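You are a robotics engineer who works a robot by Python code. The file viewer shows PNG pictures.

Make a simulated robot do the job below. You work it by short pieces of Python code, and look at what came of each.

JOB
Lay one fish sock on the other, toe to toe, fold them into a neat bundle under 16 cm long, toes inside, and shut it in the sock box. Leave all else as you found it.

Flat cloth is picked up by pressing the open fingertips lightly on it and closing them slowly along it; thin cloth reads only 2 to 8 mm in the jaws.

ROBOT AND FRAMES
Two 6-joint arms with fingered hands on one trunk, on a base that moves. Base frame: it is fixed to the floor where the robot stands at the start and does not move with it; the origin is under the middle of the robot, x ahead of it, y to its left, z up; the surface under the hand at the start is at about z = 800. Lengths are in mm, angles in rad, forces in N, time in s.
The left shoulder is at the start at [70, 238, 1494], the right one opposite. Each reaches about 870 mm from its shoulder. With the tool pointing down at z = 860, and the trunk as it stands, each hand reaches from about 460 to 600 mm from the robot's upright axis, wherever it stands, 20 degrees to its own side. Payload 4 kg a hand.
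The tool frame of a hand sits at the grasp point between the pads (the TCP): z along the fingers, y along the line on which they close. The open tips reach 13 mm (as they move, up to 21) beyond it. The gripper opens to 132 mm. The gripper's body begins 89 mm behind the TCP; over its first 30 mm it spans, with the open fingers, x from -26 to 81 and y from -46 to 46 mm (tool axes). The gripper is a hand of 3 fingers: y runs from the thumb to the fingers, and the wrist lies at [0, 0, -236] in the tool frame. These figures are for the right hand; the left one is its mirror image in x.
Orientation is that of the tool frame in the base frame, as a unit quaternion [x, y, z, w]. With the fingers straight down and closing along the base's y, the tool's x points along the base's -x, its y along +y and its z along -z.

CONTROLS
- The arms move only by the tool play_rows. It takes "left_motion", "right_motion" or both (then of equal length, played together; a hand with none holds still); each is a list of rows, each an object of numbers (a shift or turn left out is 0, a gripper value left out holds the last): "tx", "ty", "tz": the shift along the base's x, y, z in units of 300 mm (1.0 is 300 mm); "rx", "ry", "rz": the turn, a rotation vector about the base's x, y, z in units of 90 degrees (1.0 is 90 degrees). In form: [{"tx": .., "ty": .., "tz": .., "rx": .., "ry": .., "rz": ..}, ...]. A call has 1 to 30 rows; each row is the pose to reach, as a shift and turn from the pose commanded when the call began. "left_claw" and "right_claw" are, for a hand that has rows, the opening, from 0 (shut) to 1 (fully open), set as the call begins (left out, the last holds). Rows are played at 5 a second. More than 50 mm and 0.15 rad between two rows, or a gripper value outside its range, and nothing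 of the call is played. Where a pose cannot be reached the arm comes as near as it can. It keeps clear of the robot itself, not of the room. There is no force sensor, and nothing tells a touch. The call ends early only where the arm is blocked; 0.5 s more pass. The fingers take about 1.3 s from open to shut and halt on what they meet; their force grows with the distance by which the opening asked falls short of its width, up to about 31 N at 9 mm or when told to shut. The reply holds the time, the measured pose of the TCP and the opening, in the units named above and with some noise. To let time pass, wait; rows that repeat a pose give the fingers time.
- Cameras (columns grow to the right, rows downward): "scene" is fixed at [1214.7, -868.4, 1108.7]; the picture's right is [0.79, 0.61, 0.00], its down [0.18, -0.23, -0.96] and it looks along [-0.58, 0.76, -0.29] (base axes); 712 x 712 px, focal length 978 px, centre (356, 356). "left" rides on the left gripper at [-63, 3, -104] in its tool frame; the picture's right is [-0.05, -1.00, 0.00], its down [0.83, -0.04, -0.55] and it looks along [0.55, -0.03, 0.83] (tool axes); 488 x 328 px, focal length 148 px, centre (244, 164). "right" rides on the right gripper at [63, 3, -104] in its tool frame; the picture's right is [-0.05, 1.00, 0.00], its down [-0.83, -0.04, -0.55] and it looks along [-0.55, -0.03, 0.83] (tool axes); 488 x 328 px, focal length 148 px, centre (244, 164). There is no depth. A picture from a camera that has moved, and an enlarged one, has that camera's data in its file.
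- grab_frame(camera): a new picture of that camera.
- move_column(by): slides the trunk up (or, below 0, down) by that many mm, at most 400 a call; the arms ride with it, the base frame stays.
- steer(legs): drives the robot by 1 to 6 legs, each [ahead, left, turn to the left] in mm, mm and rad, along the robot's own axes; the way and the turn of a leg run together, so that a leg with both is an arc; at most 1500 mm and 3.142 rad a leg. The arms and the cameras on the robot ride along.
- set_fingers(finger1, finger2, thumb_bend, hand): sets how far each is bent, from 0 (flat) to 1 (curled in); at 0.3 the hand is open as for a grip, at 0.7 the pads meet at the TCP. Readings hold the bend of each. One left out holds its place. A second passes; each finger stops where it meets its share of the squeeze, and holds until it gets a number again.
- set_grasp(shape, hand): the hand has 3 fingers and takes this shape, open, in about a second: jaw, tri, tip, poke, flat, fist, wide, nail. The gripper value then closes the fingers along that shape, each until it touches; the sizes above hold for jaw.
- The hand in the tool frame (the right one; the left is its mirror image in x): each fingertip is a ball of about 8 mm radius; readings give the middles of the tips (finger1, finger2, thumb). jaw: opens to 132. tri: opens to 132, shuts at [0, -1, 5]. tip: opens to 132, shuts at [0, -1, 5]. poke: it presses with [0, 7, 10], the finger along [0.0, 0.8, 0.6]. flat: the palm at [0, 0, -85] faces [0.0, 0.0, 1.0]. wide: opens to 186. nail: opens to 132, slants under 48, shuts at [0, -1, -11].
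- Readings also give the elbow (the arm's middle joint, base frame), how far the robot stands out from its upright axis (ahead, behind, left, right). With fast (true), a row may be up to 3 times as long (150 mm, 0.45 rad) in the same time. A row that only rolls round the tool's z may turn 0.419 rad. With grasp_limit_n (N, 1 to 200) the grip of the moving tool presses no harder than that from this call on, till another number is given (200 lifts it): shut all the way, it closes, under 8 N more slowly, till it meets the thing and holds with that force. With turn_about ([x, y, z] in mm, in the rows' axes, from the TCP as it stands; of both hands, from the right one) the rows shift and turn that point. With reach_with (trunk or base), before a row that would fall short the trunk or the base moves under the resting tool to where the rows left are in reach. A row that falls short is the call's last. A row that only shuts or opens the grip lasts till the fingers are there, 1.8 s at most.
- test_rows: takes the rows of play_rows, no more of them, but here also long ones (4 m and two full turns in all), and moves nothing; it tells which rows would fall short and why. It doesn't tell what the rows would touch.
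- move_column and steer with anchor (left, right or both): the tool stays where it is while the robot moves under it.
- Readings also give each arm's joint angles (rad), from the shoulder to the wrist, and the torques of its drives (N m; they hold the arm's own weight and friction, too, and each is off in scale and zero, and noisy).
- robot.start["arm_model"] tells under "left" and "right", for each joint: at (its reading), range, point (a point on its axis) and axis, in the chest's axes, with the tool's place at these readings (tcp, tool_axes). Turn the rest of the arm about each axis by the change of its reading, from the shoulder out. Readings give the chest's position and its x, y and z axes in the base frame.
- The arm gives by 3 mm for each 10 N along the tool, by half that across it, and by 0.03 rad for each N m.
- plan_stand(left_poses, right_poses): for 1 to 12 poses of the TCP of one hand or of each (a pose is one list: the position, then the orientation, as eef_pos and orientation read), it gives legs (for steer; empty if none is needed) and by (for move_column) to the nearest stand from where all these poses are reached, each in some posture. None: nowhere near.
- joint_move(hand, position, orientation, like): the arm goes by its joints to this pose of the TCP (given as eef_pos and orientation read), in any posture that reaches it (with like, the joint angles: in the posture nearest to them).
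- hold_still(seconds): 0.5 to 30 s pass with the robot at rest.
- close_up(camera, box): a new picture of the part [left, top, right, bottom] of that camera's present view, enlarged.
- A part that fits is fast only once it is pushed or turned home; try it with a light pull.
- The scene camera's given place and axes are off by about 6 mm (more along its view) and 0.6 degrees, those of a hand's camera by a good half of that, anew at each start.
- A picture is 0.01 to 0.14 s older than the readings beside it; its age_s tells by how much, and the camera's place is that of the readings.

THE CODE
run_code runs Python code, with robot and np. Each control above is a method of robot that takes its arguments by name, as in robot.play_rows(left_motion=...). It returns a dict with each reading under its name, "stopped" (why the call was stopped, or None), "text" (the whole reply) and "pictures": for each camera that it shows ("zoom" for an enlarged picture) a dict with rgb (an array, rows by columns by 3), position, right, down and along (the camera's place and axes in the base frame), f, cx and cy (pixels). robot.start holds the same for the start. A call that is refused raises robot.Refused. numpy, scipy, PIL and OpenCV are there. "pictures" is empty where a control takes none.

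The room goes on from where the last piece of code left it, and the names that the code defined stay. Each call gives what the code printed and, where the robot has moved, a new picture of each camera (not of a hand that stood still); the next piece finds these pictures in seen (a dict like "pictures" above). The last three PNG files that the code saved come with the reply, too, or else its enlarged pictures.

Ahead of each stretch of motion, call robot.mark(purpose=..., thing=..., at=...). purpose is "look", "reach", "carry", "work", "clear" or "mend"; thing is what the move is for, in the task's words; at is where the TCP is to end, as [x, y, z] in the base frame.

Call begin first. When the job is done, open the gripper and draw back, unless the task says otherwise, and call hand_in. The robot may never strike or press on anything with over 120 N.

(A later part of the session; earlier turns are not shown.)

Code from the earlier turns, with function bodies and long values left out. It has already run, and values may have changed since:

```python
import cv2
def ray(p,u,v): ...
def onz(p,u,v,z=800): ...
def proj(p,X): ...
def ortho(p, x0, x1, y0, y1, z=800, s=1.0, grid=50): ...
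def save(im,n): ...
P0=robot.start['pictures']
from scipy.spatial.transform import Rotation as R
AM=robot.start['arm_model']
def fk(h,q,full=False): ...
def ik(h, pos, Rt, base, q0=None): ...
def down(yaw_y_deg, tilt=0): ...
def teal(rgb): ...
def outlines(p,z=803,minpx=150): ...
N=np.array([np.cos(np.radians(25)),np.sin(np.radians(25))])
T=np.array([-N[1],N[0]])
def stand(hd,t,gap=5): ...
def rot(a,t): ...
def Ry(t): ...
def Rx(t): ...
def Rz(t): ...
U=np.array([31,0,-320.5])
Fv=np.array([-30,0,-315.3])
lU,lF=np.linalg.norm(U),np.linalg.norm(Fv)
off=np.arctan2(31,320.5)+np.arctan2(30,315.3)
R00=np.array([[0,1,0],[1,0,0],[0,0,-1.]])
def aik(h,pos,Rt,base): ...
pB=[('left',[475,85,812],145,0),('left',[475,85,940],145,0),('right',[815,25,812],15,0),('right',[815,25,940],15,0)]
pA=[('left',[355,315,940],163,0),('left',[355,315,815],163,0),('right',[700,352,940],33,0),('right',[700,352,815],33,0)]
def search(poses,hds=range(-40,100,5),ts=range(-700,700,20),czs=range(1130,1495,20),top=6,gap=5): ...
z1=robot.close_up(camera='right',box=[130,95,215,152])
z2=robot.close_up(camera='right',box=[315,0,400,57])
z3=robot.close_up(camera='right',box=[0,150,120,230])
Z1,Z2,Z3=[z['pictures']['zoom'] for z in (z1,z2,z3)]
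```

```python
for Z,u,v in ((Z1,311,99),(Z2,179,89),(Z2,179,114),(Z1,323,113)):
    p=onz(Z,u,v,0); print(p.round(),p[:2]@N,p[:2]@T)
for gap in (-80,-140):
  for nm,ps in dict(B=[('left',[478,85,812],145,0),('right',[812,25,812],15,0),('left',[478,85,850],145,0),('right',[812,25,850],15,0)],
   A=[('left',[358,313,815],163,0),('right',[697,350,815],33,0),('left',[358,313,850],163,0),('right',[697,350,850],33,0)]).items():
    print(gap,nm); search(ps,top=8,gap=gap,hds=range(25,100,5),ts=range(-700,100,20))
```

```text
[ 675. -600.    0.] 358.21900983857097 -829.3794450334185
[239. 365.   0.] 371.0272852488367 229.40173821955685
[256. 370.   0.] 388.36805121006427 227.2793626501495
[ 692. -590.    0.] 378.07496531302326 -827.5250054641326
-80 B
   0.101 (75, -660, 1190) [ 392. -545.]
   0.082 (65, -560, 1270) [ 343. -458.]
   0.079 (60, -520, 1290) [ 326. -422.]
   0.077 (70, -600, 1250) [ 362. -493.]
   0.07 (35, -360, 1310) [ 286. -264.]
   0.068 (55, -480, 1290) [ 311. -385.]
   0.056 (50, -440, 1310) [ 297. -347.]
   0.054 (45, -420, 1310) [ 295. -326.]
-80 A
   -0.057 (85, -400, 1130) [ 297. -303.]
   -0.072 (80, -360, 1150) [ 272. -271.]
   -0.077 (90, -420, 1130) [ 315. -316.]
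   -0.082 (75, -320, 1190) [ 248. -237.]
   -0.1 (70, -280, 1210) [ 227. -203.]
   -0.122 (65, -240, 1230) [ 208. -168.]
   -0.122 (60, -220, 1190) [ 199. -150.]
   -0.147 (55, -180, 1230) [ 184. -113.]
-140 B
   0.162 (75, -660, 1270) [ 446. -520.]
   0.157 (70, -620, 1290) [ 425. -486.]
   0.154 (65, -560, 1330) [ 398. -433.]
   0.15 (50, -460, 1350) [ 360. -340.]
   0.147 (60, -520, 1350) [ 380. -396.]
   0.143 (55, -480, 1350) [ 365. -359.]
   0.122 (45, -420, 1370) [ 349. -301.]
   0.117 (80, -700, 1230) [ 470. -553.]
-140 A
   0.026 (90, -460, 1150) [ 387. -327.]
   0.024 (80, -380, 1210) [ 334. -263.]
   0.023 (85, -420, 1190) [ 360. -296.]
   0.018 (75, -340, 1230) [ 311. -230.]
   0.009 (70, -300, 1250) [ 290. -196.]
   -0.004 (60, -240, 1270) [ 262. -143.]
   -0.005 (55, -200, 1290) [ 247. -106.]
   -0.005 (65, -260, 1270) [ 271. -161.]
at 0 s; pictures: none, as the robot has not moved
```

```python
def tri(obs):
    A=np.zeros((3,3)); b=np.zeros(3)
    for p,u,v in obs:
        o,d=ray(p,u,v); M=np.eye(3)-np.outer(d,d); A+=M; b+=M@o
    X=np.linalg.solve(A,b)
    return X,[round(float(np.linalg.norm(np.cross(X-ray(*o)[0],ray(*o)[1]))),1) for o in obs]
S,Rr_=P0['scene'],P0['right']
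print('box far-left top',tri([(S,410,301),(Rr_,283,231)]))
print('box near-left top',tri([(S,211,287),(Rr_,232,152)]))
print('box far-right top',tri([(S,362,362),(Rr_,199,254)]))
for h in ('left','right'):
    Rt=R.from_quat(robot.start[h+'_orientation']).as_matrix()
    print(h,[proj(S,np.array(robot.start[h+'_eef_pos'])+Rt@t)[0].round(1) for t in robot.start[h+'_fingertips']])
Q=lambda M:R.from_matrix(M).as_quat().round(4).tolist()
print(robot.plan_stand(left_poses=[[478,85,812]+Q(down(145))],right_poses=[[812,25,812]+Q(down(195))])['text'])
for b in ([360,-340,np.radians(50),1350],[350,-335,np.radians(50),1340],[365,-359,np.radians(55),1350]):
    for h,p,y in (('left',[478,85,812],145),('right',[812,25,812],195),('left',[478,85,870],145),('right',[812,25,870],195)):
        q,m,e=aik(h,p,down(y),b); print(h,np.round(q,2),round(m,2),e.round())
for z in (400,600,800): print(z,onz(P0['left'],55,178,z).round(),onz(P0['left'],112,208,z).round(),onz(P0['left'],0,200,z).round())
```

```text
box far-left top (array([ 697.27618643, -109.23498066,  888.07225312]), [1.4, 1.4])
box near-left top (array([ 514.53943205, -192.78426723,  891.4067521 ]), [3.1, 3.1])
box far-right top (array([ 779.85899208, -293.34471901,  887.24777331]), [1.8, 1.8])
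left [array([429.2, 128.7]), array([415.8, 127.7]), array([358.6, 132.9])]
right [array([247.6, 214.6]), array([264.6, 216. ]), array([149.8, 232.8])]
legs: [[450.0, -300.0, 0.0], [0.0, 0.0, 1.047]]
by: 0.0
left [-0.04 -0.19  0.    1.75 -0.19 -1.71  1.62] 0.21 [ 279. -161. 1035.]
right [ 0.58 -0.23  0.    0.89 -0.2  -1.48 -2.38] 0.15 [ 654. -243. 1106.]
left [-0.02 -0.23  0.    1.91 -0.24 -1.88  1.58] 0.12 [ 293. -162. 1038.]
right [ 0.55 -0.26  0.    1.11 -0.22 -1.67 -2.41] 0.14 [ 644. -243. 1104.]
left [-0.03 -0.23  0.    1.77 -0.23 -1.73  1.61] 0.17 [ 280. -162. 1028.]
right [ 0.57 -0.22  0.    0.93 -0.18 -1.52 -2.4 ] 0.17 [ 648. -242. 1094.]
left [-0.   -0.27  0.    1.92 -0.29 -1.9   1.56] 0.11 [ 297. -164. 1032.]
right [ 0.56 -0.24  0.    1.13 -0.21 -1.71 -2.43] 0.16 [ 639. -240. 1093.]
left [ 0.04 -0.23  0.    1.65 -0.23 -1.69  1.55] 0.17 [ 295. -174. 1040.]
right [ 0.56 -0.17  0.    0.94 -0.15 -1.5  -2.34] 0.17 [ 664. -250. 1099.]
left [ 0.07 -0.28  0.    1.8  -0.29 -1.86  1.51] 0.13 [ 310. -176. 1045.]
right [ 0.54 -0.19  0.    1.15 -0.17 -1.69 -2.36] 0.21 [ 656. -250. 1097.]
400 [-168. 1407.  400.] [-440. 1174.  400.] [-395. 1925.  400.]
600 [  11. 1088.  600.] [-186.  919.  600.] [-153. 1463.  600.]
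800 [191. 769. 800.] [ 69. 664. 800.] [  89. 1001.  800.]
at 0 s; pictures: scene
```

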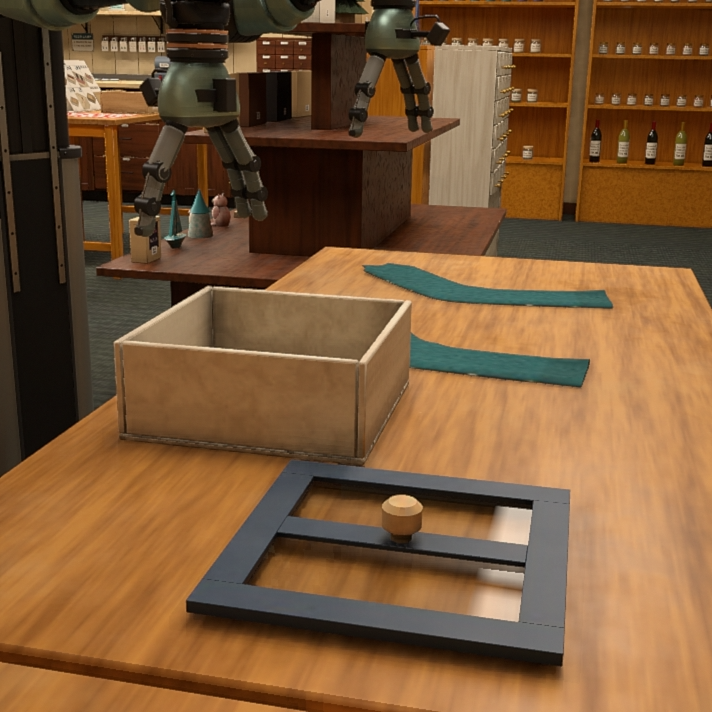

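```python
st={'last':robot.start}
def upd(r):
    st['last']=r
    if r.get('stopped'): print('STOPPED',r['stopped'])
    return r
def base():
    r=st['last']; return list(r['robot x, y, heading'])+[r['chest position'][2]]
def pose(h):
    r=st['last']; return np.array(r[h+'_eef_pos'],float),R.from_quat(r[h+'_orientation']).as_matrix()
def leg(frm,to):
    th=to[2]-frm[2]; d=Rz(-frm[2]-th/2)[:2,:2]@(np.array(to[:2])-np.array(frm[:2]))
    k=1 if abs(th)<1e-4 else (th/2)/np.sin(th/2)
    return [float(d[0]*k),float(d[1]*k),float(th)]
S1=[358,-350,np.radians(52)]
print(leg(base(),S1))
robot.mark(purpose='reach',thing='fish sock (the one nearer the box), toe and cuff',at=[812,25,812])
r=upd(robot.steer(legs=[leg(base(),S1)]))
print(r['text'])
```

```text
[170.54067413643844, -487.89734150819476, 0.9035712110370514]
time: 3.6
left_eef_pos: [427.3, 116.6, 1021.5]
left_orientation: [-0.433, 0.902, -0.001, -0.001]
left_gripper_width: 132.1
left_shape: jaw
left_bend: [0.3, 0.3, 0.3]
left_fingertips: [[-11.7, 73.3, 5.2], [11.7, 74.1, 4.9], [0.2, -75.0, 3.5]]
left_joint angles: [0.038, 0.028, 0.0, 1.895, 0.03, -1.934, 1.581]
left_joint torques: [6.86, -0.24, 0.45, 5.01, -0.13, -0.05, 0.0]
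left_elbow: [234.9, -122.9, 1174.4]
right_eef_pos: [796.2, -92.3, 952.9]
right_orientation: [-0.434, 0.901, -0.001, 0.0]
right_gripper_width: 131.6
right_shape: jaw
right_bend: [0.3, 0.3, 0.3]
right_fingertips: [[12.6, 74.5, 5.3], [-12.5, 74.4, 4.5], [-0.3, -74.8, 3.7]]
right_joint angles: [0.223, -0.164, 0.0, 1.435, -0.161, -1.658, -1.55]
right_joint torques: [9.56, -2.63, 0.24, 6.17, 0.06, -0.14, 0.02]
right_elbow: [609.1, -348.0, 1193.4]
trunk travel left (down, up): [-940.0, 0.0]
robot x, y, heading: [355.0, -365.2, 0.895]
stands out: [527.0, 255.0, 327.0, 301.0]
chest position: [358.5, -362.5, 1493.8]
chest axes: [[0.6248, 0.7808, -0.0027], [-0.7808, 0.6248, 0.0004], [0.002, 0.0018, 1.0]]
at 4 s; pictures: scene, right, left
```

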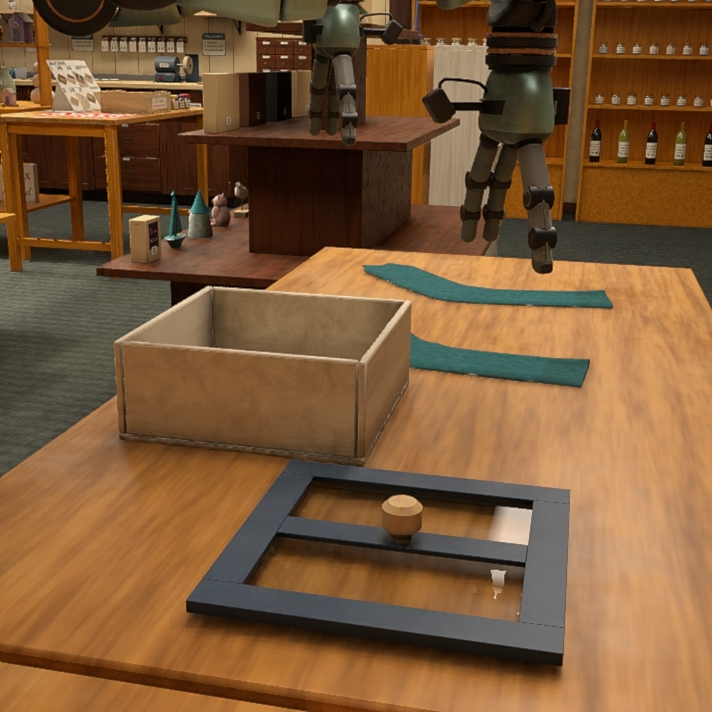

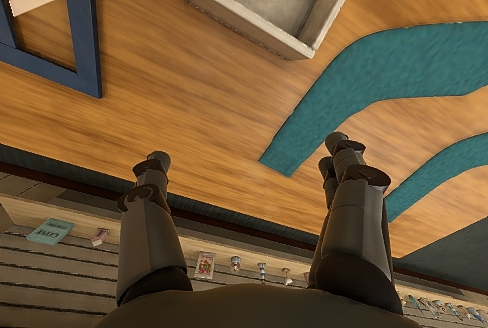

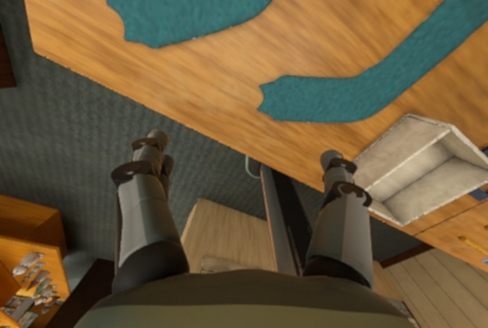

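```python
P1=dict(seen)
def plot(sets,x0=280,x1=900,y0=-120,y1=460,s=1.6,pts=(),name='ov.png'):
    im=np.full((int((x1-x0)*s),int((y1-y0)*s),3),255,'u1')
    f=lambda p:(int(round((y1-p[1])*s)),int(round((x1-p[0])*s)))
    for x in range(int(np.ceil(x0/50))*50,x1,50): cv2.line(im,f((x,y0)),f((x,y1)),(215,)*3); cv2.putText(im,str(x),f((x,y1)),0,.4,(0,0,0))
    for y in range(int(np.ceil(y0/50))*50,y1,50): cv2.line(im,f((x0,y)),f((x1,y)),(215,)*3); cv2.putText(im,str(y),f((x1-10,y)),0,.4,(0,0,0))
    for cs,col in sets:
        for c in cs: cv2.polylines(im,[np.array([f(p) for p in c],'i4')],True,col,1,cv2.LINE_AA)
    for p in pts: cv2.circle(im,f(p),4,(0,0,0),-1)
    save(im,name)
plot([(outlines(P0['left']),(255,0,0)),(outlines(P0['right']),(0,0,255)),(outlines(P1['left']),(255,150,0)),(outlines(P1['right']),(0,180,255)),(outlines(P0['scene'],minpx=1500),(0,160,0))])
```

```text
at 4 s; pictures: ov.png
```

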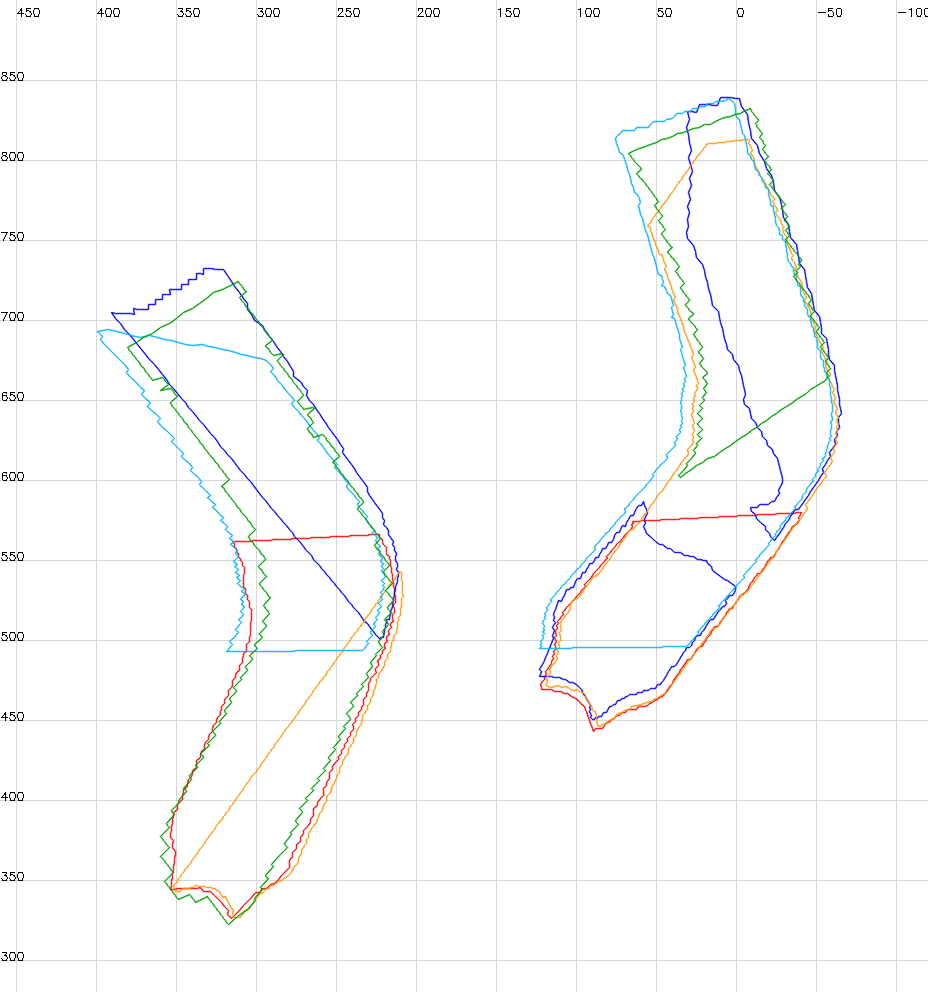

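```python
u=lambda a:np.array([np.cos(np.radians(a)),np.sin(np.radians(a)),0.])
b=base()
for cz in (1494,1400,1380,1360,1340):
    print(cz,[ (round(aik(h,p,down(y),b[:3]+[cz])[1],2)) for h,p,y in (('left',[494,65,815],146),('left',[512,53,812],146),('left',[512,53,870],146),('right',[782,23,815],197),('right',[762,17,812],197),('right',[762,17,870],197),('left',[494,65,1000],146),('right',[782,23,1000],197))])
```

```text
1494 [np.float64(0.24), np.float64(0.2), np.float64(0.17), np.float64(-0.56), np.float64(-0.53), np.float64(-0.41), np.float64(0.13), np.float64(0.11)]
1400 [np.float64(0.19), np.float64(0.14), np.float64(0.09), np.float64(-0.03), np.float64(0.04), np.float64(0.09), np.float64(-0.07), np.float64(0.06)]
1380 [np.float64(0.18), np.float64(0.12), np.float64(0.07), np.float64(0.05), np.float64(0.1), np.float64(0.08), np.float64(-0.13), np.float64(0.06)]
1360 [np.float64(0.16), np.float64(0.11), np.float64(0.05), np.float64(0.11), np.float64(0.1), np.float64(0.07), np.float64(-0.18), np.float64(0.03)]
1340 [np.float64(0.15), np.float64(0.09), np.float64(0.03), np.float64(0.12), np.float64(0.09), np.float64(0.05), np.float64(-0.24), np.float64(-0.02)]
at 4 s; pictures: none, as the robot has not moved
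```

```python
from scipy.spatial.transform import Slerp
cmd={}
def sync(hs=('left','right')):
    for h in hs: cmd[h]=pose(h)
def path(h,wps,n=None,step=40,astep=0.12,ease=True):
    ps=[cmd[h][0]]+[np.array(w[0],float) for w in wps]; Rs=[cmd[h][1]]+[w[1] for w in wps]
    c=[0]
    for i in range(len(wps)):
        c.append(c[-1]+max(np.linalg.norm(ps[i+1]-ps[i])/step,R.from_matrix(Rs[i+1]@Rs[i].T).magnitude()/astep,1e-3))
    c=np.array(c)
    if n is None: return max(1,int(np.ceil(c[-1]*(1.2 if ease else 1))))
    s=np.arange(1,n+1)/n
    if ease and n>3: s=0.65*s+0.35*(3*s*s-2*s**3)
    s=np.clip(s*c[-1],0,c[-1]); sl=Slerp(c,R.from_matrix(np.array(Rs)))
    return [(np.array([np.interp(x,c,np.array(ps)[:,k]) for k in range(3)]),sl([x]).as_matrix()[0]) for x in s]
def rows(h,pl):
    p0,R0=cmd[h]; out=[]
    for p,Rm in pl:
        d=(p-p0)/300; rv=R.from_matrix(Rm@R0.T).as_rotvec()/(np.pi/2)
        out.append(dict(zip(('tx','ty','tz','rx','ry','rz'),map(float,np.r_[d,rv]))))
    return out
def show(r,hs=('left','right')):
    for h in hs:
        p,Rm=pose(h); e=p-cmd[h][0] if h in cmd else 0
        tips=[p+Rm@t for t in r[h+'_fingertips']]
        print(h,p,'err',np.round(e,1),'w',r[h+'_gripper_width'],'tips(tool)',r[h+'_fingertips'],'tip z',np.round([t[2] for t in tips],1),'tq',r[h+'_joint torques'])
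    print('t',r['time'],'base',base())
def go(left=None,right=None,n=None,step=40,astep=0.12,ease=True,test=False,quiet=False,**kw):
    W={h:w for h,w in (('left',left),('right',right)) if w is not None}
    if n is None: n=max(path(h,w,None,step,astep,ease) for h,w in W.items())
    PL={h:path(h,w,n,step,astep,ease) for h,w in W.items()}
    a={h+'_motion':rows(h,pl) for h,pl in PL.items()}
    if test: return robot.test_rows(**a)['text']
    r=upd(robot.play_rows(**a,**kw))
    for h in W: cmd[h]=PL[h][-1]
    if r.get('stopped'): print(r['text'])
    if not quiet: show(r,list(W))
    return r
sync()
Lw=[([494,65,980],down(146))]; Rw=[([782,23,980],down(197))]
print(go(Lw,Rw,test=True))
robot.mark(purpose='reach',thing='fish sock (the one nearer the box), toe and cuff',at=[782,23,815])
r=go(Lw,Rw,left_claw=46/132,right_claw=46/132)
if not r['stopped']:
    r=upd(robot.move_column(by=-120)); sync(); show(r)
```

```text
left hand would fall short: row 7, 8, 9, 10 (row 7: the arm would meet the robot's body; short by 8.0 mm and 0.0 rad; no clear posture reaches the last pose from here; it does with the base -71.0 mm ahead and -71.0 to the left; it does with the tool turned by [-0.14, -0.209, 0.0] rad about the base axes; with reach_with the robot looks for a place from which the rows are in reach)
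right hand would fall short: row 1, 2, 3, 4, 5, 6, 7, 8, 9, 10 (row 1: the arm would meet the robot's body; short by 6.0 mm and 0.052 rad; no clear posture reaches the last pose from here; it does with the base 0.0 mm ahead and 100.0 to the left; it does with the tool turned by [0.122, 0.227, 0.0] rad about the base axes; with reach_with the robot looks for a place from which the rows are in reach)
left fingertips at the last pose, as now bent (base frame): [[439.0, 115.0, 976.0], [425.0, 95.0, 976.0], [556.0, 22.0, 977.0]]
right fingertips at the last pose, as now bent (base frame): [[714.0, -11.0, 977.0], [707.0, 12.0, 977.0], [853.0, 44.0, 977.0]]
left [ 432.2  111.7 1020.1] err [-61.8  46.7  40.1] w 65.0 tips(tool) [[-12.3, 33.1, 6.0], [11.8, 33.9, 6.0], [-0.5, -44.5, 4.9]] tip z [1014.  1014.  1015.3] tq [6.98, -0.58, 0.12, 4.88, -0.05, 0.01, 0.01]
right [795.2 -90.2 955.7] err [  13.2 -113.2  -24.3] w 62.2 tips(tool) [[12.5, 33.3, 5.4], [-12.0, 33.9, 5.7], [-0.6, -45.2, 4.1]] tip z [950.4 949.9 951.6] tq [9.89, -3.41, 0.27, 5.92, -0.02, -0.05, 0.02]
t 4.9 base [355.1, -365.2, 0.895, 1494.5]
left [431.  110.9 900.8] err [0. 0. 0.] w 45.7 tips(tool) [[-11.8, 31.4, 5.0], [12.6, 31.2, 4.4], [-0.7, -32.1, 4.2]] tip z [895.7 896.4 896.7] tq [7.23, -0.29, 0.07, 4.8, -0.03, 0.08, 0.04]
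right [794.7 -90.3 836.1] err [0. 0. 0.] w 47.1 tips(tool) [[11.9, 30.6, 4.9], [-12.0, 30.5, 4.8], [0.3, -31.7, 3.6]] tip z [831.2 831.2 832.5] tq [9.98, -2.32, 0.29, 5.66, 0.08, 0.06, 0.08]
t 7.0 base [355.1, -365.2, 0.895, 1374.9]
at 7 s; pictures: scene, right, left
```

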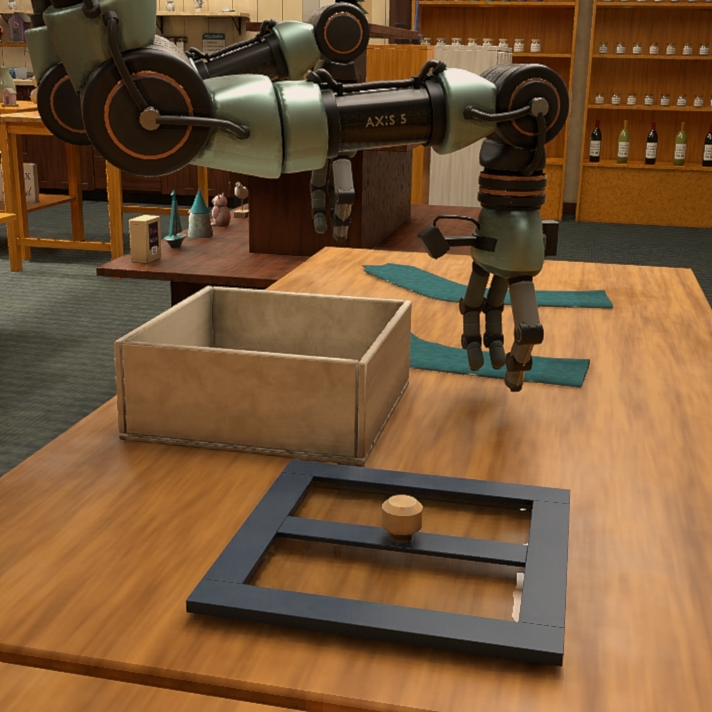

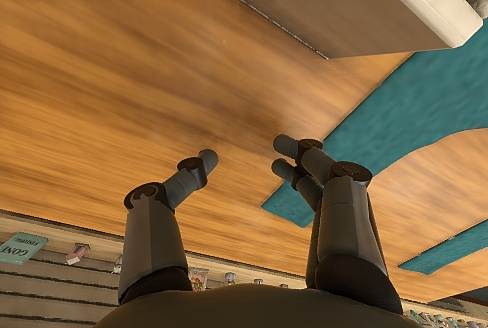

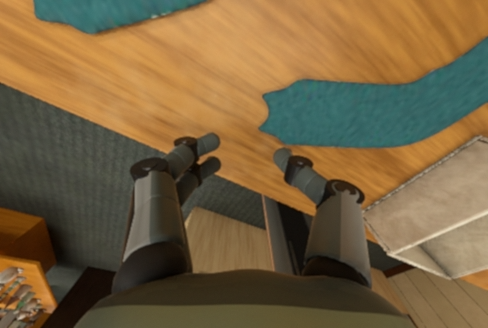

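```python
import time
def w_of(h,q,b=None):
    b=b or base(); p,Rm=fk(h,q); Rb=Rz(b[2]); o=np.array(st['last']['chest position'])
    return Rb@p+o,Rb@Rm
def short(h,wps,**k):
    t=go(**{h:wps},test=True,**k); return t
sync()
for h in ('right','left'):
  q=np.array(st['last'][h+'_joint angles'])
  for q0,q3 in ((0.0,1.8),(0.2,1.45),(0.4,1.2),(0.6,0.95),(0.8,0.8),(1.0,0.6)):
    res=[]
    for roll in (-.1,-.15,-.2,-.25,-.3,-.36):
        qq=q.copy(); qq[0]=q0; qq[3]=q3; qq[1]=roll; qq[4]=roll; qq[5]=-(q0+q3)
        p,Rm=w_of(h,qq)
        t=robot.test_rows(**{h+'_motion':rows(h,[(p,Rm)])})['text']
        res.append('X' if 'fall short' in t.split('\n')[0] and 'no clear posture' in t else ('?' if 'would fall short' in t else 'ok'))
    print(h,q0,res)
print(t)
```

```text
right 0.0 ['ok', 'ok', '?', 'X', 'X', 'X']
right 0.2 ['ok', 'ok', '?', 'X', 'X', 'X']
right 0.4 ['ok', 'ok', '?', '?', 'X', 'X']
right 0.6 ['ok', '?', '?', '?', 'X', 'X']
right 0.8 ['ok', '?', '?', '?', '?', 'X']
right 1.0 ['ok', '?', '?', '?', '?', '?']
left 0.0 ['ok', 'ok', '?', 'X', 'X', 'X']
left 0.2 ['ok', 'ok', '?', 'X', 'X', 'X']
left 0.4 ['ok', 'ok', '?', '?', 'X', 'X']
left 0.6 ['ok', 'ok', 'ok', '?', 'X', 'X']
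left 0.8 ['ok', 'ok', 'ok', '?', '?', 'X']
left 1.0 ['ok', 'ok', 'ok', 'ok', '?', '?']
left hand would fall short: row 1 (row 1: the arm would meet the robot's body; short by 240.0 mm and 0.262 rad; the last pose is in reach with the trunk moved by 50.0 mm; with reach_with the robot looks for a place from which the rows are in reach)
left fingertips at the last pose, as now bent (base frame): [[711.0, 222.0, 995.0], [692.0, 208.0, 995.0], [737.0, 164.0, 985.0]]
at 7 s; pictures: scene
```

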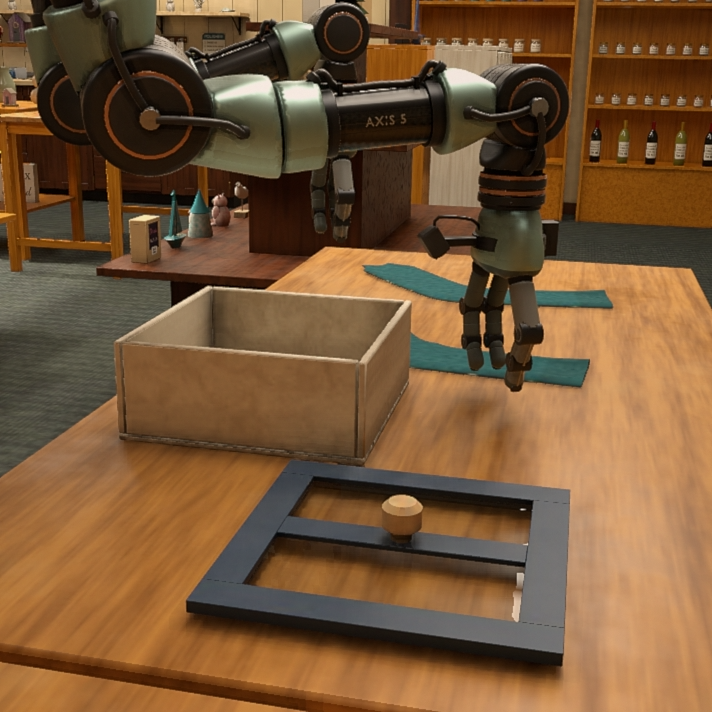

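```python
def marg(h,p,Rt,b):
    q,m,e=aik(h,p,Rt,b)
    if q is None: return m
    lim=np.interp(q[0],[-.5,.3,.6,1.0,1.3],[-.16,-.16,-.2,-.25,-.27])
    rg=np.array(AM[h]['range'])
    return min((q[1]-lim)*2,q[5]-rg[5,0],(q[3]-off-.35)/3,rg[3,1]-q[3],q[0]-rg[0,0],3.0-abs(q[6]),(e[2]-900)/300)
def base_ok(b,mg=35):
    c=np.array(b[:2]); Rb=Rz(b[2])[:2,:2]
    for n0,t0 in ((355,227),(355,282),(410,227),(355,-827),(410,-827),(355,-880),(355,-950),(410,-950)):
        l=Rb.T@(N*n0+T*t0-c)
        if abs(l[0])<240+mg and abs(l[1])<195+mg: return False
    if max((c+Rb@[sx*240,sy*195])@N for sx in (1,-1) for sy in (1,-1))>560: return False
    if max((c+Rb@[sx,sy*110])@N for sx in (-30,-240) for sy in (1,-1))>290: return False
    return True
def search2(poses,hds,ns,ts,czs,top=6):
    out=[]
    for hd in hds:
        best=(-.3,)
        for n in ns:
          for t in ts:
            c=N*n+T*t; b=[c[0],c[1],np.radians(hd)]
            if not base_ok(b): continue
            for cz in czs:
                m=9
                for h,p,Rt in poses:
                    m=min(m,marg(h,p,Rt,b+[cz]))
                    if m<best[0]: break
                if m>best[0]: best=(m,hd,n,t,cz,c.round())
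        if len(best)>1: out.append(best)
    out.sort(key=lambda o:-o[0])
    for o in out[:top]: print('  ',round(o[0],3),o[1:])
    return out
for tl in (0,5,10):
    print('tilt',tl)
    search2([('left',[490,68,812],down(146,-tl)),('right',[787,24,812],down(197,tl))],range(45,85,5),range(100,260,20),range(-680,-400,10),range(1250,1460,25),top=5)
```

```text
tilt 0
   0.064 (70, 180, -670, 1250, array([ 446., -531.]))
   0.038 (65, 160, -630, 1250, array([ 411., -503.]))
   0.012 (60, 140, -600, 1250, array([ 380., -485.]))
   -0.025 (55, 120, -560, 1250, array([ 345., -457.]))
   -0.034 (75, 160, -680, 1300, array([ 432., -549.]))
tilt 5
   0.102 (70, 200, -650, 1250, array([ 456., -505.]))
   0.078 (65, 180, -610, 1275, array([ 421., -477.]))
   0.044 (60, 160, -580, 1275, array([ 390., -458.]))
   0.018 (75, 180, -670, 1300, array([ 446., -531.]))
   0.015 (55, 160, -520, 1325, array([ 365., -404.]))
tilt 10
   0.136 (70, 220, -630, 1275, array([ 466., -478.]))
   0.104 (65, 200, -590, 1300, array([ 431., -450.]))
   0.086 (60, 200, -530, 1350, array([ 405., -396.]))
   0.066 (75, 180, -670, 1250, array([ 446., -531.]))
   0.062 (55, 160, -510, 1275, array([ 361., -395.]))
at 7 s; pictures: none, as the robot has not moved
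```

```python
for hd,n,t in ((65,170,-620),(66,180,-630),(68,190,-645)):
  c=N*n+T*t; b=[c[0],c[1],np.radians(hd)]
  print(hd,c.round(),base_ok(b,60))
  for cz in (1270,1300,1330):
    dz=1375-cz
    print('  ',cz,[round(marg(h,p,down(y,tl),b+[z]),2) for h,p,y,tl,z in (('left',[490,68,850+dz],146,-7,1375),('right',[787,24,850+dz],197,7,1375),('left',[490,68,850],146,-5,cz),('right',[787,24,850],197,5,cz),('left',[490,68,812],146,-3,cz),('right',[787,24,812],197,3,cz),('left',[507,56,812],146,-8,cz),('right',[767,18,812],197,8,cz))])
for tl in (15,22):
    print('A tilt',tl)
    search2([('left',[384,298,820],down(163,-tl)),('right',[657,318,820],down(214,tl))],range(55,100,5),range(100,260,20),range(-500,-150,10),range(1150,1400,25),top=5)
```

```text
65 [ 416. -490.] True
   1270 [np.float64(0.05), np.float64(0.08), np.float64(0.05), np.float64(0.09), np.float64(0.07), np.float64(0.06), np.float64(0.07), np.float64(0.06)]
   1300 [np.float64(0.14), np.float64(0.04), np.float64(0.11), np.float64(0.06), np.float64(0.08), np.float64(0.01), np.float64(0.08), np.float64(0.0)]
   1330 [np.float64(0.16), np.float64(-0.03), np.float64(0.12), np.float64(0.0), np.float64(0.1), np.float64(-0.4), np.float64(0.1), np.float64(-0.41)]
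66 [ 429. -495.] True
   1270 [np.float64(0.05), np.float64(0.09), np.float64(0.06), np.float64(0.07), np.float64(0.1), np.float64(0.06), np.float64(0.1), np.float64(0.06)]
   1300 [np.float64(0.14), np.float64(0.05), np.float64(0.14), np.float64(0.07), np.float64(0.11), np.float64(0.02), np.float64(0.11), np.float64(0.02)]
   1330 [np.float64(0.19), np.float64(-0.01), np.float64(0.15), np.float64(0.02), np.float64(0.12), np.float64(-0.08), np.float64(0.12), np.float64(-0.1)]
68 [ 445. -504.] False
   1270 [np.float64(0.07), np.float64(0.1), np.float64(0.07), np.float64(0.08), np.float64(0.11), np.float64(0.06), np.float64(0.11), np.float64(0.06)]
   1300 [np.float64(0.15), np.float64(0.06), np.float64(0.15), np.float64(0.08), np.float64(0.12), np.float64(0.03), np.float64(0.12), np.float64(0.03)]
   1330 [np.float64(0.2), np.float64(0.01), np.float64(0.16), np.float64(0.03), np.float64(0.13), np.float64(-0.05), np.float64(0.13), np.float64(-0.06)]
A tilt 15
   0.05 (65, 240, -270, 1325, array([ 332., -143.]))
   0.022 (60, 200, -260, 1250, array([ 291., -151.]))
   0.022 (70, 220, -330, 1250, array([ 339., -206.]))
   0.005 (75, 220, -370, 1225, array([ 356., -242.]))
   -0.023 (55, 220, -200, 1350, array([284., -88.]))
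A tilt 22
   0.094 (65, 240, -250, 1275, array([ 323., -125.]))
   0.074 (60, 240, -210, 1300, array([306., -89.]))
   0.03 (70, 220, -300, 1250, array([ 326., -179.]))
   0.023 (55, 200, -200, 1225, array([266., -97.]))
   0.004 (75, 220, -340, 1225, array([ 343., -215.]))
at 7 s; pictures: none, as the robot has not moved
```

```python
_go=go
def go(left=None,right=None,test=False,force=False,**kw):
    tk={k:kw[k] for k in ('n','step','astep','ease') if k in kw}
    t=_go(left,right,test=True,**tk)
    if test: return t
    if 'would fall short' in t and not force: raise RuntimeError(t)
    r=_go(left,right,**kw)
    if 'short' in r['text'] or 'block' in r['text']: print(r['text'][:400])
    return r
S1=[422,-492,np.radians(65.5)]
robot.mark(purpose='reach',thing='fish sock (the one nearer the box), toe and cuff',at=[787,24,815])
r=upd(robot.steer(legs=[leg(base(),S1)])); sync(); show(r)
Lw=[([490,68,948],down(146,-6))]; Rw=[([787,-20,930],down(180,4)),([787,24,948],down(197,6))]
print(go(Lw,Rw,test=True))
r=go(Lw,Rw)
```

```text
left [382.4 -10.3 899.1] err [0. 0. 0.] w 46.0 tips(tool) [[-11.8, 31.4, 5.0], [12.6, 31.2, 4.4], [-0.7, -32.1, 4.2]] tip z [894.  894.7 895. ] tq [7.84, -0.49, 0.16, 4.72, -0.03, 0.07, 0.0]
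right [ 783.6 -117.2  835. ] err [0. 0. 0.] w 47.1 tips(tool) [[11.9, 30.6, 4.9], [-12.0, 30.5, 4.8], [0.3, -31.7, 3.6]] tip z [830.1 830.1 831.4] tq [10.69, -2.54, 0.36, 5.66, 0.06, -0.12, 0.08]
t 9.0 base [422.4, -490.5, 1.14, 1374.3]
right hand would fall short: row 1, 2, 3, 4, 5, 6, 7, 8 (row 1: the arm would meet the robot's body; short by 23.0 mm and 0.07 rad; another posture of the arm reaches the last pose; with reach_with the robot looks for a place from which the rows are in reach)
left fingertips at the last pose, as now bent (base frame): [[472.0, 94.0, 941.0], [458.0, 74.0, 941.0], [517.0, 49.0, 948.0]]
right fingertips at the last pose, as now bent (base frame): [[761.0, 3.0, 947.0], [754.0, 26.0, 947.0], [817.0, 33.0, 941.0]]
Traceback (most recent call last):
  File "code21", line 16, in <module>
    r=go(Lw,Rw)
  File "code21", line 7, in go
    if 'would fall short' in t and not force: raise RuntimeError(t)
                                              ^^^^^^^^^^^^^^^^^^^^^
RuntimeError: right hand would fall short: row 1, 2, 3, 4, 5, 6, 7, 8 (row 1: the arm would meet the robot's body; short by 23.0 mm and 0.07 rad; another posture of the arm reaches the last pose; with reach_with the robot looks for a place from which the rows are in reach)
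left fingertips at the last pose, as now bent (base frame): [[472.0, 94.0, 941.0], [458.0, 74.0, 941.0], [517.0, 49.0, 948.0]]
right fingertips at the last pose, as now bent (base frame): [[761.0, 3.0, 947.0], [754.0, 26.0, 947.0], [817.0, 33.0, 941.0]]
at 9 s; pictures: scene, right, left
```

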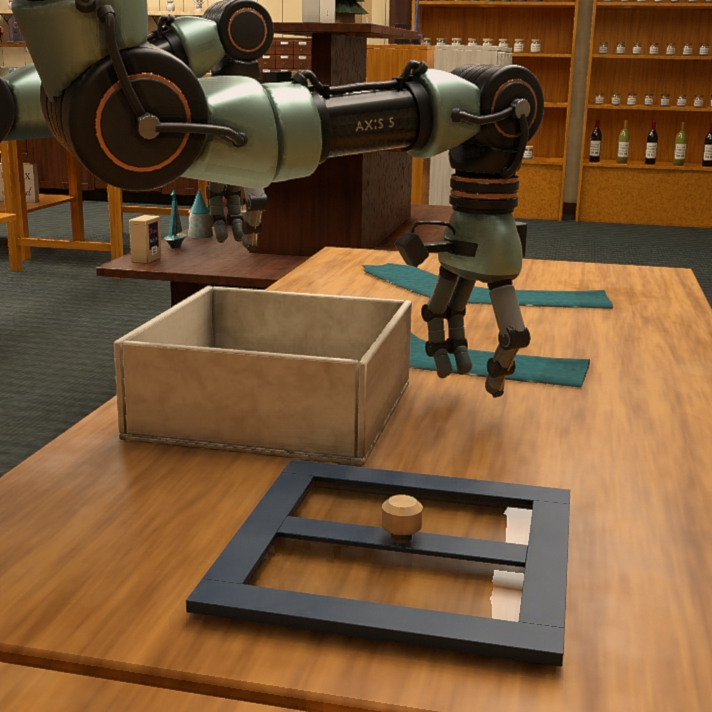

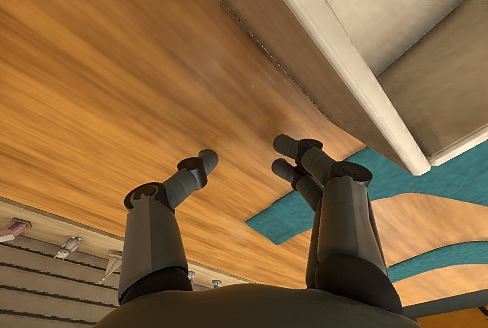

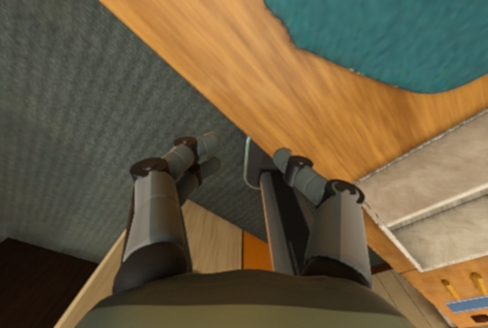

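```python
def margs(h,wps,b=None,n=12):
    return [round(marg(h,p,Rm,b or base()),2) for p,Rm in path(h,wps,n)]
Rw=[([812,-60,880],down(172,4)),([805,-10,925],down(188,6)),([787,24,948],down(197,7))]
Lw=[([490,68,948],down(146,-6))]
print(margs('right',Rw),margs('left',Lw))
r=go(Lw,Rw)
if max(np.linalg.norm(pose(h)[0]-cmd[h][0]) for h in cmd)<4:
    r=upd(robot.move_column(by=-100)); sync(); show(r)
```

```text
[np.float64(0.01), np.float64(0.04), np.float64(0.08), np.float64(0.13), np.float64(0.16), np.float64(0.16), np.float64(0.15), np.float64(0.15), np.float64(0.15), np.float64(0.13), np.float64(0.1), np.float64(0.08)] [np.float64(0.08), np.float64(0.07), np.float64(0.07), np.float64(0.06), np.float64(0.06), np.float64(0.05), np.float64(0.05), np.float64(0.05), np.float64(0.06), np.float64(0.06), np.float64(0.06), np.float64(0.07)]
left [490.2  68.2 948.8] err [0.2 0.2 0.8] w 46.0 tips(tool) [[-11.8, 31.4, 5.0], [12.6, 31.2, 4.4], [-0.7, -32.1, 4.2]] tip z [940.5 941.2 948. ] tq [12.25, -1.19, 0.13, 4.85, 0.23, 0.14, 0.01]
right [787.1  23.9 948.9] err [ 0.1 -0.1  0.9] w 47.1 tips(tool) [[11.9, 30.6, 4.9], [-12.0, 30.5, 4.8], [0.3, -31.7, 3.6]] tip z [948.  948.1 941.3] tq [16.36, -2.16, 0.24, 6.07, 0.19, -0.12, 0.07]
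t 11.2 base [422.4, -490.4, 1.14, 1372.7]
left [490.3  69.1 849.2] err [0. 0. 0.] w 46.0 tips(tool) [[-11.8, 31.4, 5.0], [12.6, 31.2, 4.4], [-0.7, -32.1, 4.2]] tip z [840.9 841.6 848.4] tq [12.01, -1.18, 0.23, 4.41, 0.15, 0.15, 0.0]
right [788.1  24.4 850. ] err [0. 0. 0.] w 47.1 tips(tool) [[11.9, 30.6, 4.9], [-12.0, 30.5, 4.8], [0.3, -31.7, 3.6]] tip z [849.  849.1 842.5] tq [16.29, -2.78, 0.31, 5.63, 0.15, -0.02, 0.02]
t 12.9 base [422.4, -490.4, 1.14, 1274.2]
at 13 s; pictures: scene, right, left
```

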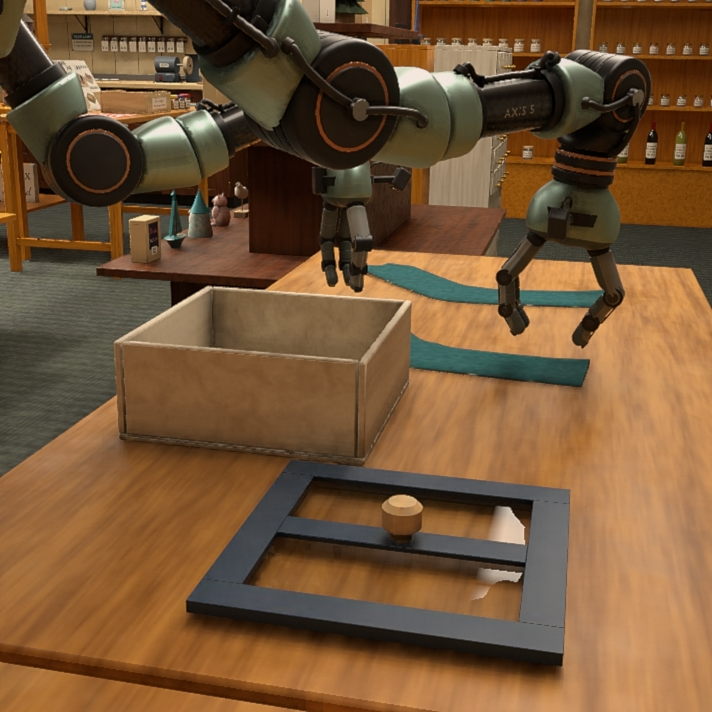

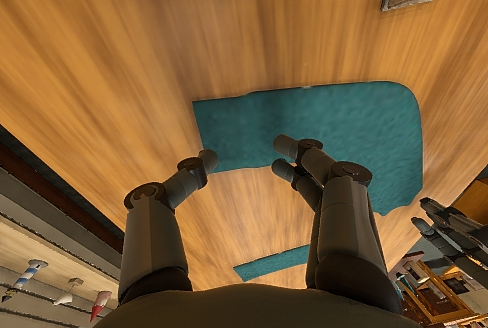

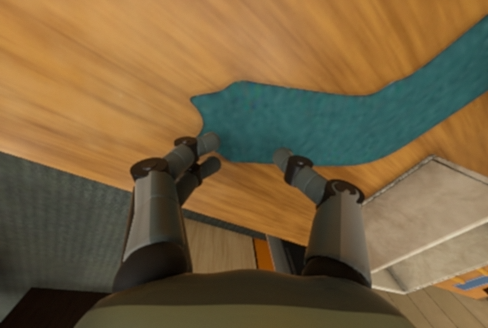

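```python
P2=dict(seen)
def tipsw(h,r=None):
    r=r or st['last']; p=np.array(r[h+'_eef_pos']); Rm=R.from_quat(r[h+'_orientation']).as_matrix()
    return [p+Rm@t for t in r[h+'_fingertips']]
plot([(outlines(P0['left']),(255,0,0)),(outlines(P1['right']),(0,180,255)),(outlines(P2['left']),(255,150,0)),(outlines(P2['right'],minpx=100),(0,0,255)),(outlines(P0['scene'],minpx=1500),(0,160,0))],pts=tipsw('left')+tipsw('right'))
zs={}
for cam,box in (('right',[150,70,350,204]),('left',[150,70,350,204])):
    Z=robot.close_up(camera=cam,box=box)['pictures']['zoom']; zs[cam]=Z
    im=cv2.resize(Z['rgb'],None,fx=2,fy=2,interpolation=cv2.INTER_CUBIC)
    for t in tipsw(cam):
        uv,w=proj(Z,t); cv2.circle(im,tuple((uv*2).astype(int)),int(16*Z['f']/w),(255,0,0),1)
    save(im,cam+'.png')
```

```text
at 13 s; pictures: ov.png, right.png, left.png
```

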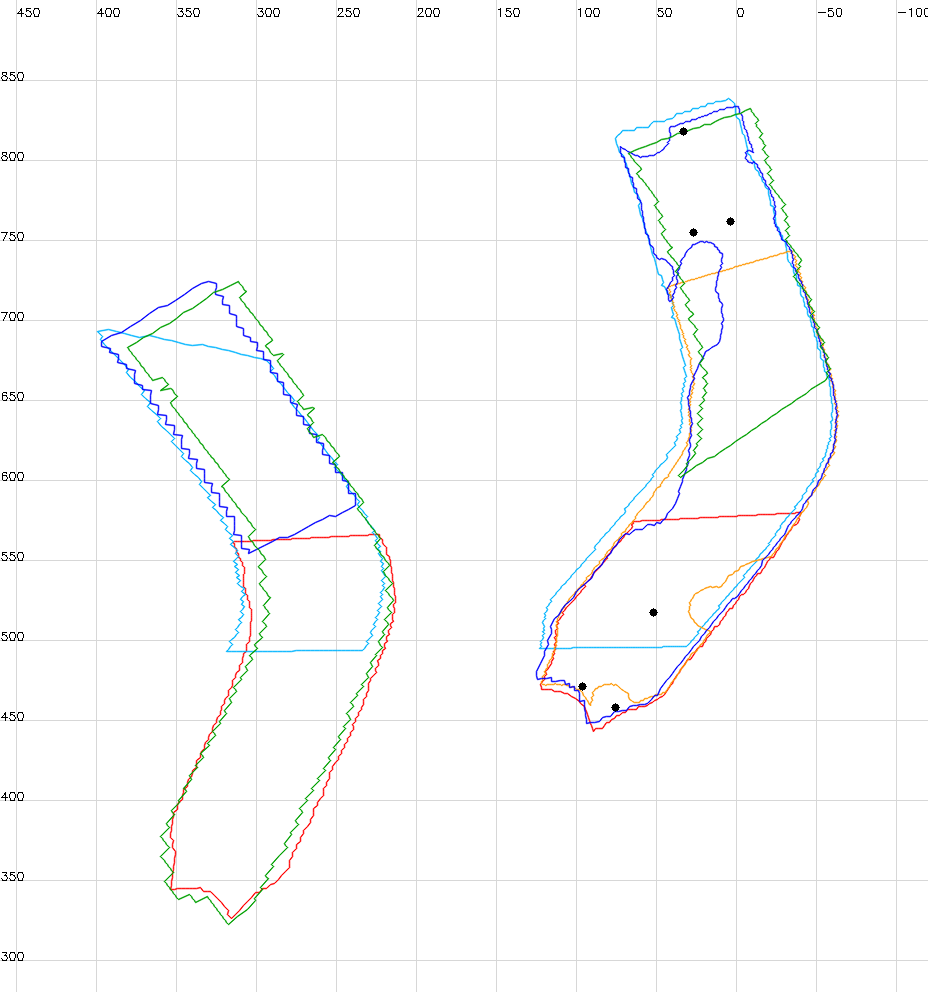

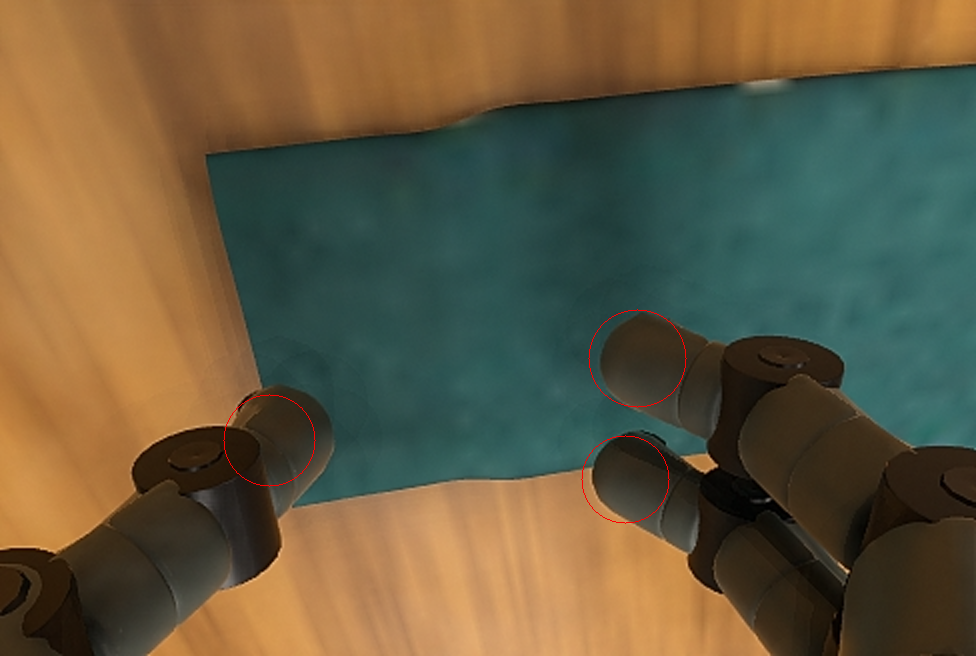

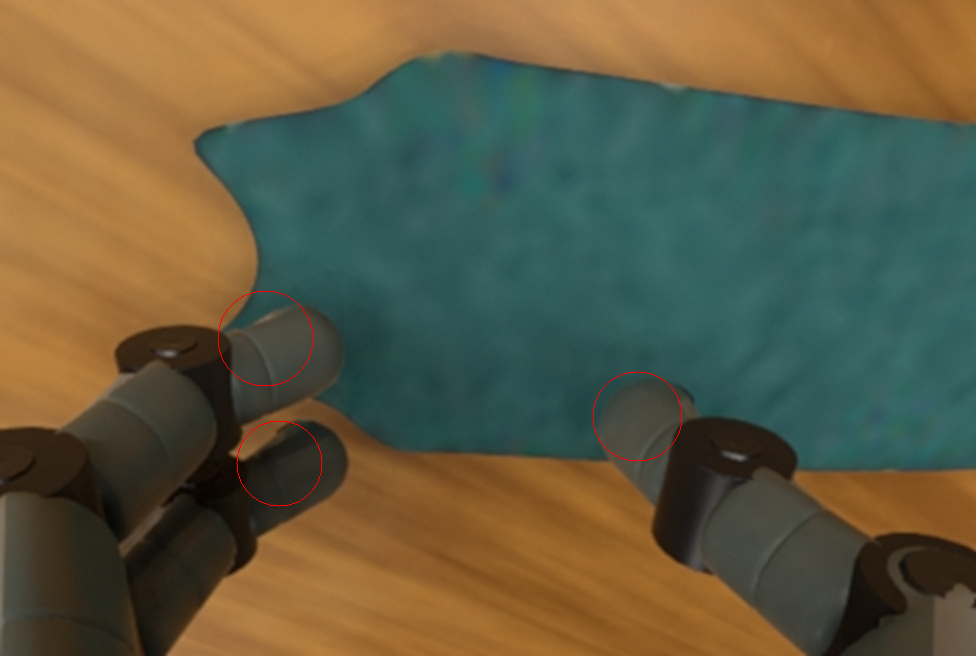

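```python
np.set_printoptions(suppress=True,precision=1)
gL=np.array([496,65,0.]); gR=np.array([781,21,0.]); Z=np.array([0,0,1.])
for tl in (1,2,3,4):
    print(tl,round(marg('left',gL+Z*813,down(146,-tl),base()),3),round(marg('right',gR+Z*813,down(197,tl),base()),3), go([(gL+Z*813,down(146,-tl))],[(gR+Z*813,down(197,tl))],test=True,n=5)[:200])
```

```text
1 0.01 -0.002 every row is in reach
left fingertips at the last pose, as now bent (base frame): [[477.0, 91.0, 806.0], [464.0, 71.0, 806.0], [522.0, 46.0, 808.0]]
right fingertips at the last pose, as now bent (bas
2 0.031 0.016 every row is in reach
left fingertips at the last pose, as now bent (base frame): [[477.0, 91.0, 806.0], [464.0, 71.0, 806.0], [522.0, 46.0, 809.0]]
right fingertips at the last pose, as now bent (bas
3 0.052 0.033 every row is in reach
left fingertips at the last pose, as now bent (base frame): [[477.0, 91.0, 805.0], [464.0, 71.0, 805.0], [523.0, 46.0, 809.0]]
right fingertips at the last pose, as now bent (bas
4 0.073 0.051 every row is in reach
left fingertips at the last pose, as now bent (base frame): [[477.0, 91.0, 805.0], [464.0, 71.0, 805.0], [523.0, 46.0, 810.0]]
right fingertips at the last pose, as now bent (bas
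at 13 s; pictures: scene
```

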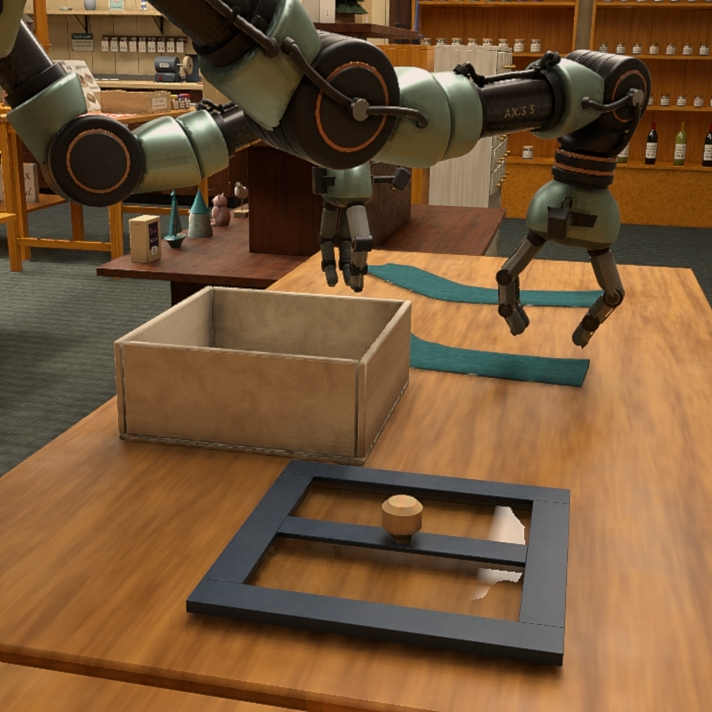

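```python
robot.mark(purpose='reach',thing='fish sock (the one nearer the box), toe and cuff',at=[781,21,814])
r=go([(gL+Z*826,down(146,-2)),(gL+Z*814,down(146,-1))],[(gR+Z*826,down(197,2)),(gR+Z*814,down(197,1))],step=8,astep=.03)
def zoom(cam,box,name,k=1):
    Zp=robot.close_up(camera=cam,box=box)['pictures']['zoom']
    save(cv2.resize(Zp['rgb'],None,fx=k,fy=k,interpolation=cv2.INTER_CUBIC) if k!=1 else Zp['rgb'],name+'.png'); return Zp
zoom('scene',[480,290,610,420],'a'); zoom('right',[150,90,350,224],'b',2); zoom('left',[150,90,350,224],'c',2);
```

```text
left [495.1  62.7 815.7] err [-0.9 -2.3  1.7] w 46.1 tips(tool) [[-12.3, 30.3, 4.9], [12.1, 30.3, 5.3], [-0.7, -32.1, 4.2]] tip z [810.5 810.  811.8] tq [9.69, -2.62, 0.08, 2.87, 0.18, -0.21, 0.01]
right [779.8  20.9 814.9] err [-1.2 -0.1  0.9] w 47.7 tips(tool) [[11.9, 30.6, 4.9], [-12.0, 30.5, 4.8], [0.3, -31.7, 3.6]] tip z [810.3 810.4 811. ] tq [11.99, -4.17, 0.33, 2.99, 0.41, 0.29, 0.06]
t 14.7 base [422.4, -490.4, 1.14, 1274.7]
at 15 s; pictures: scene, right, left, a.png, b.png, c.png
```

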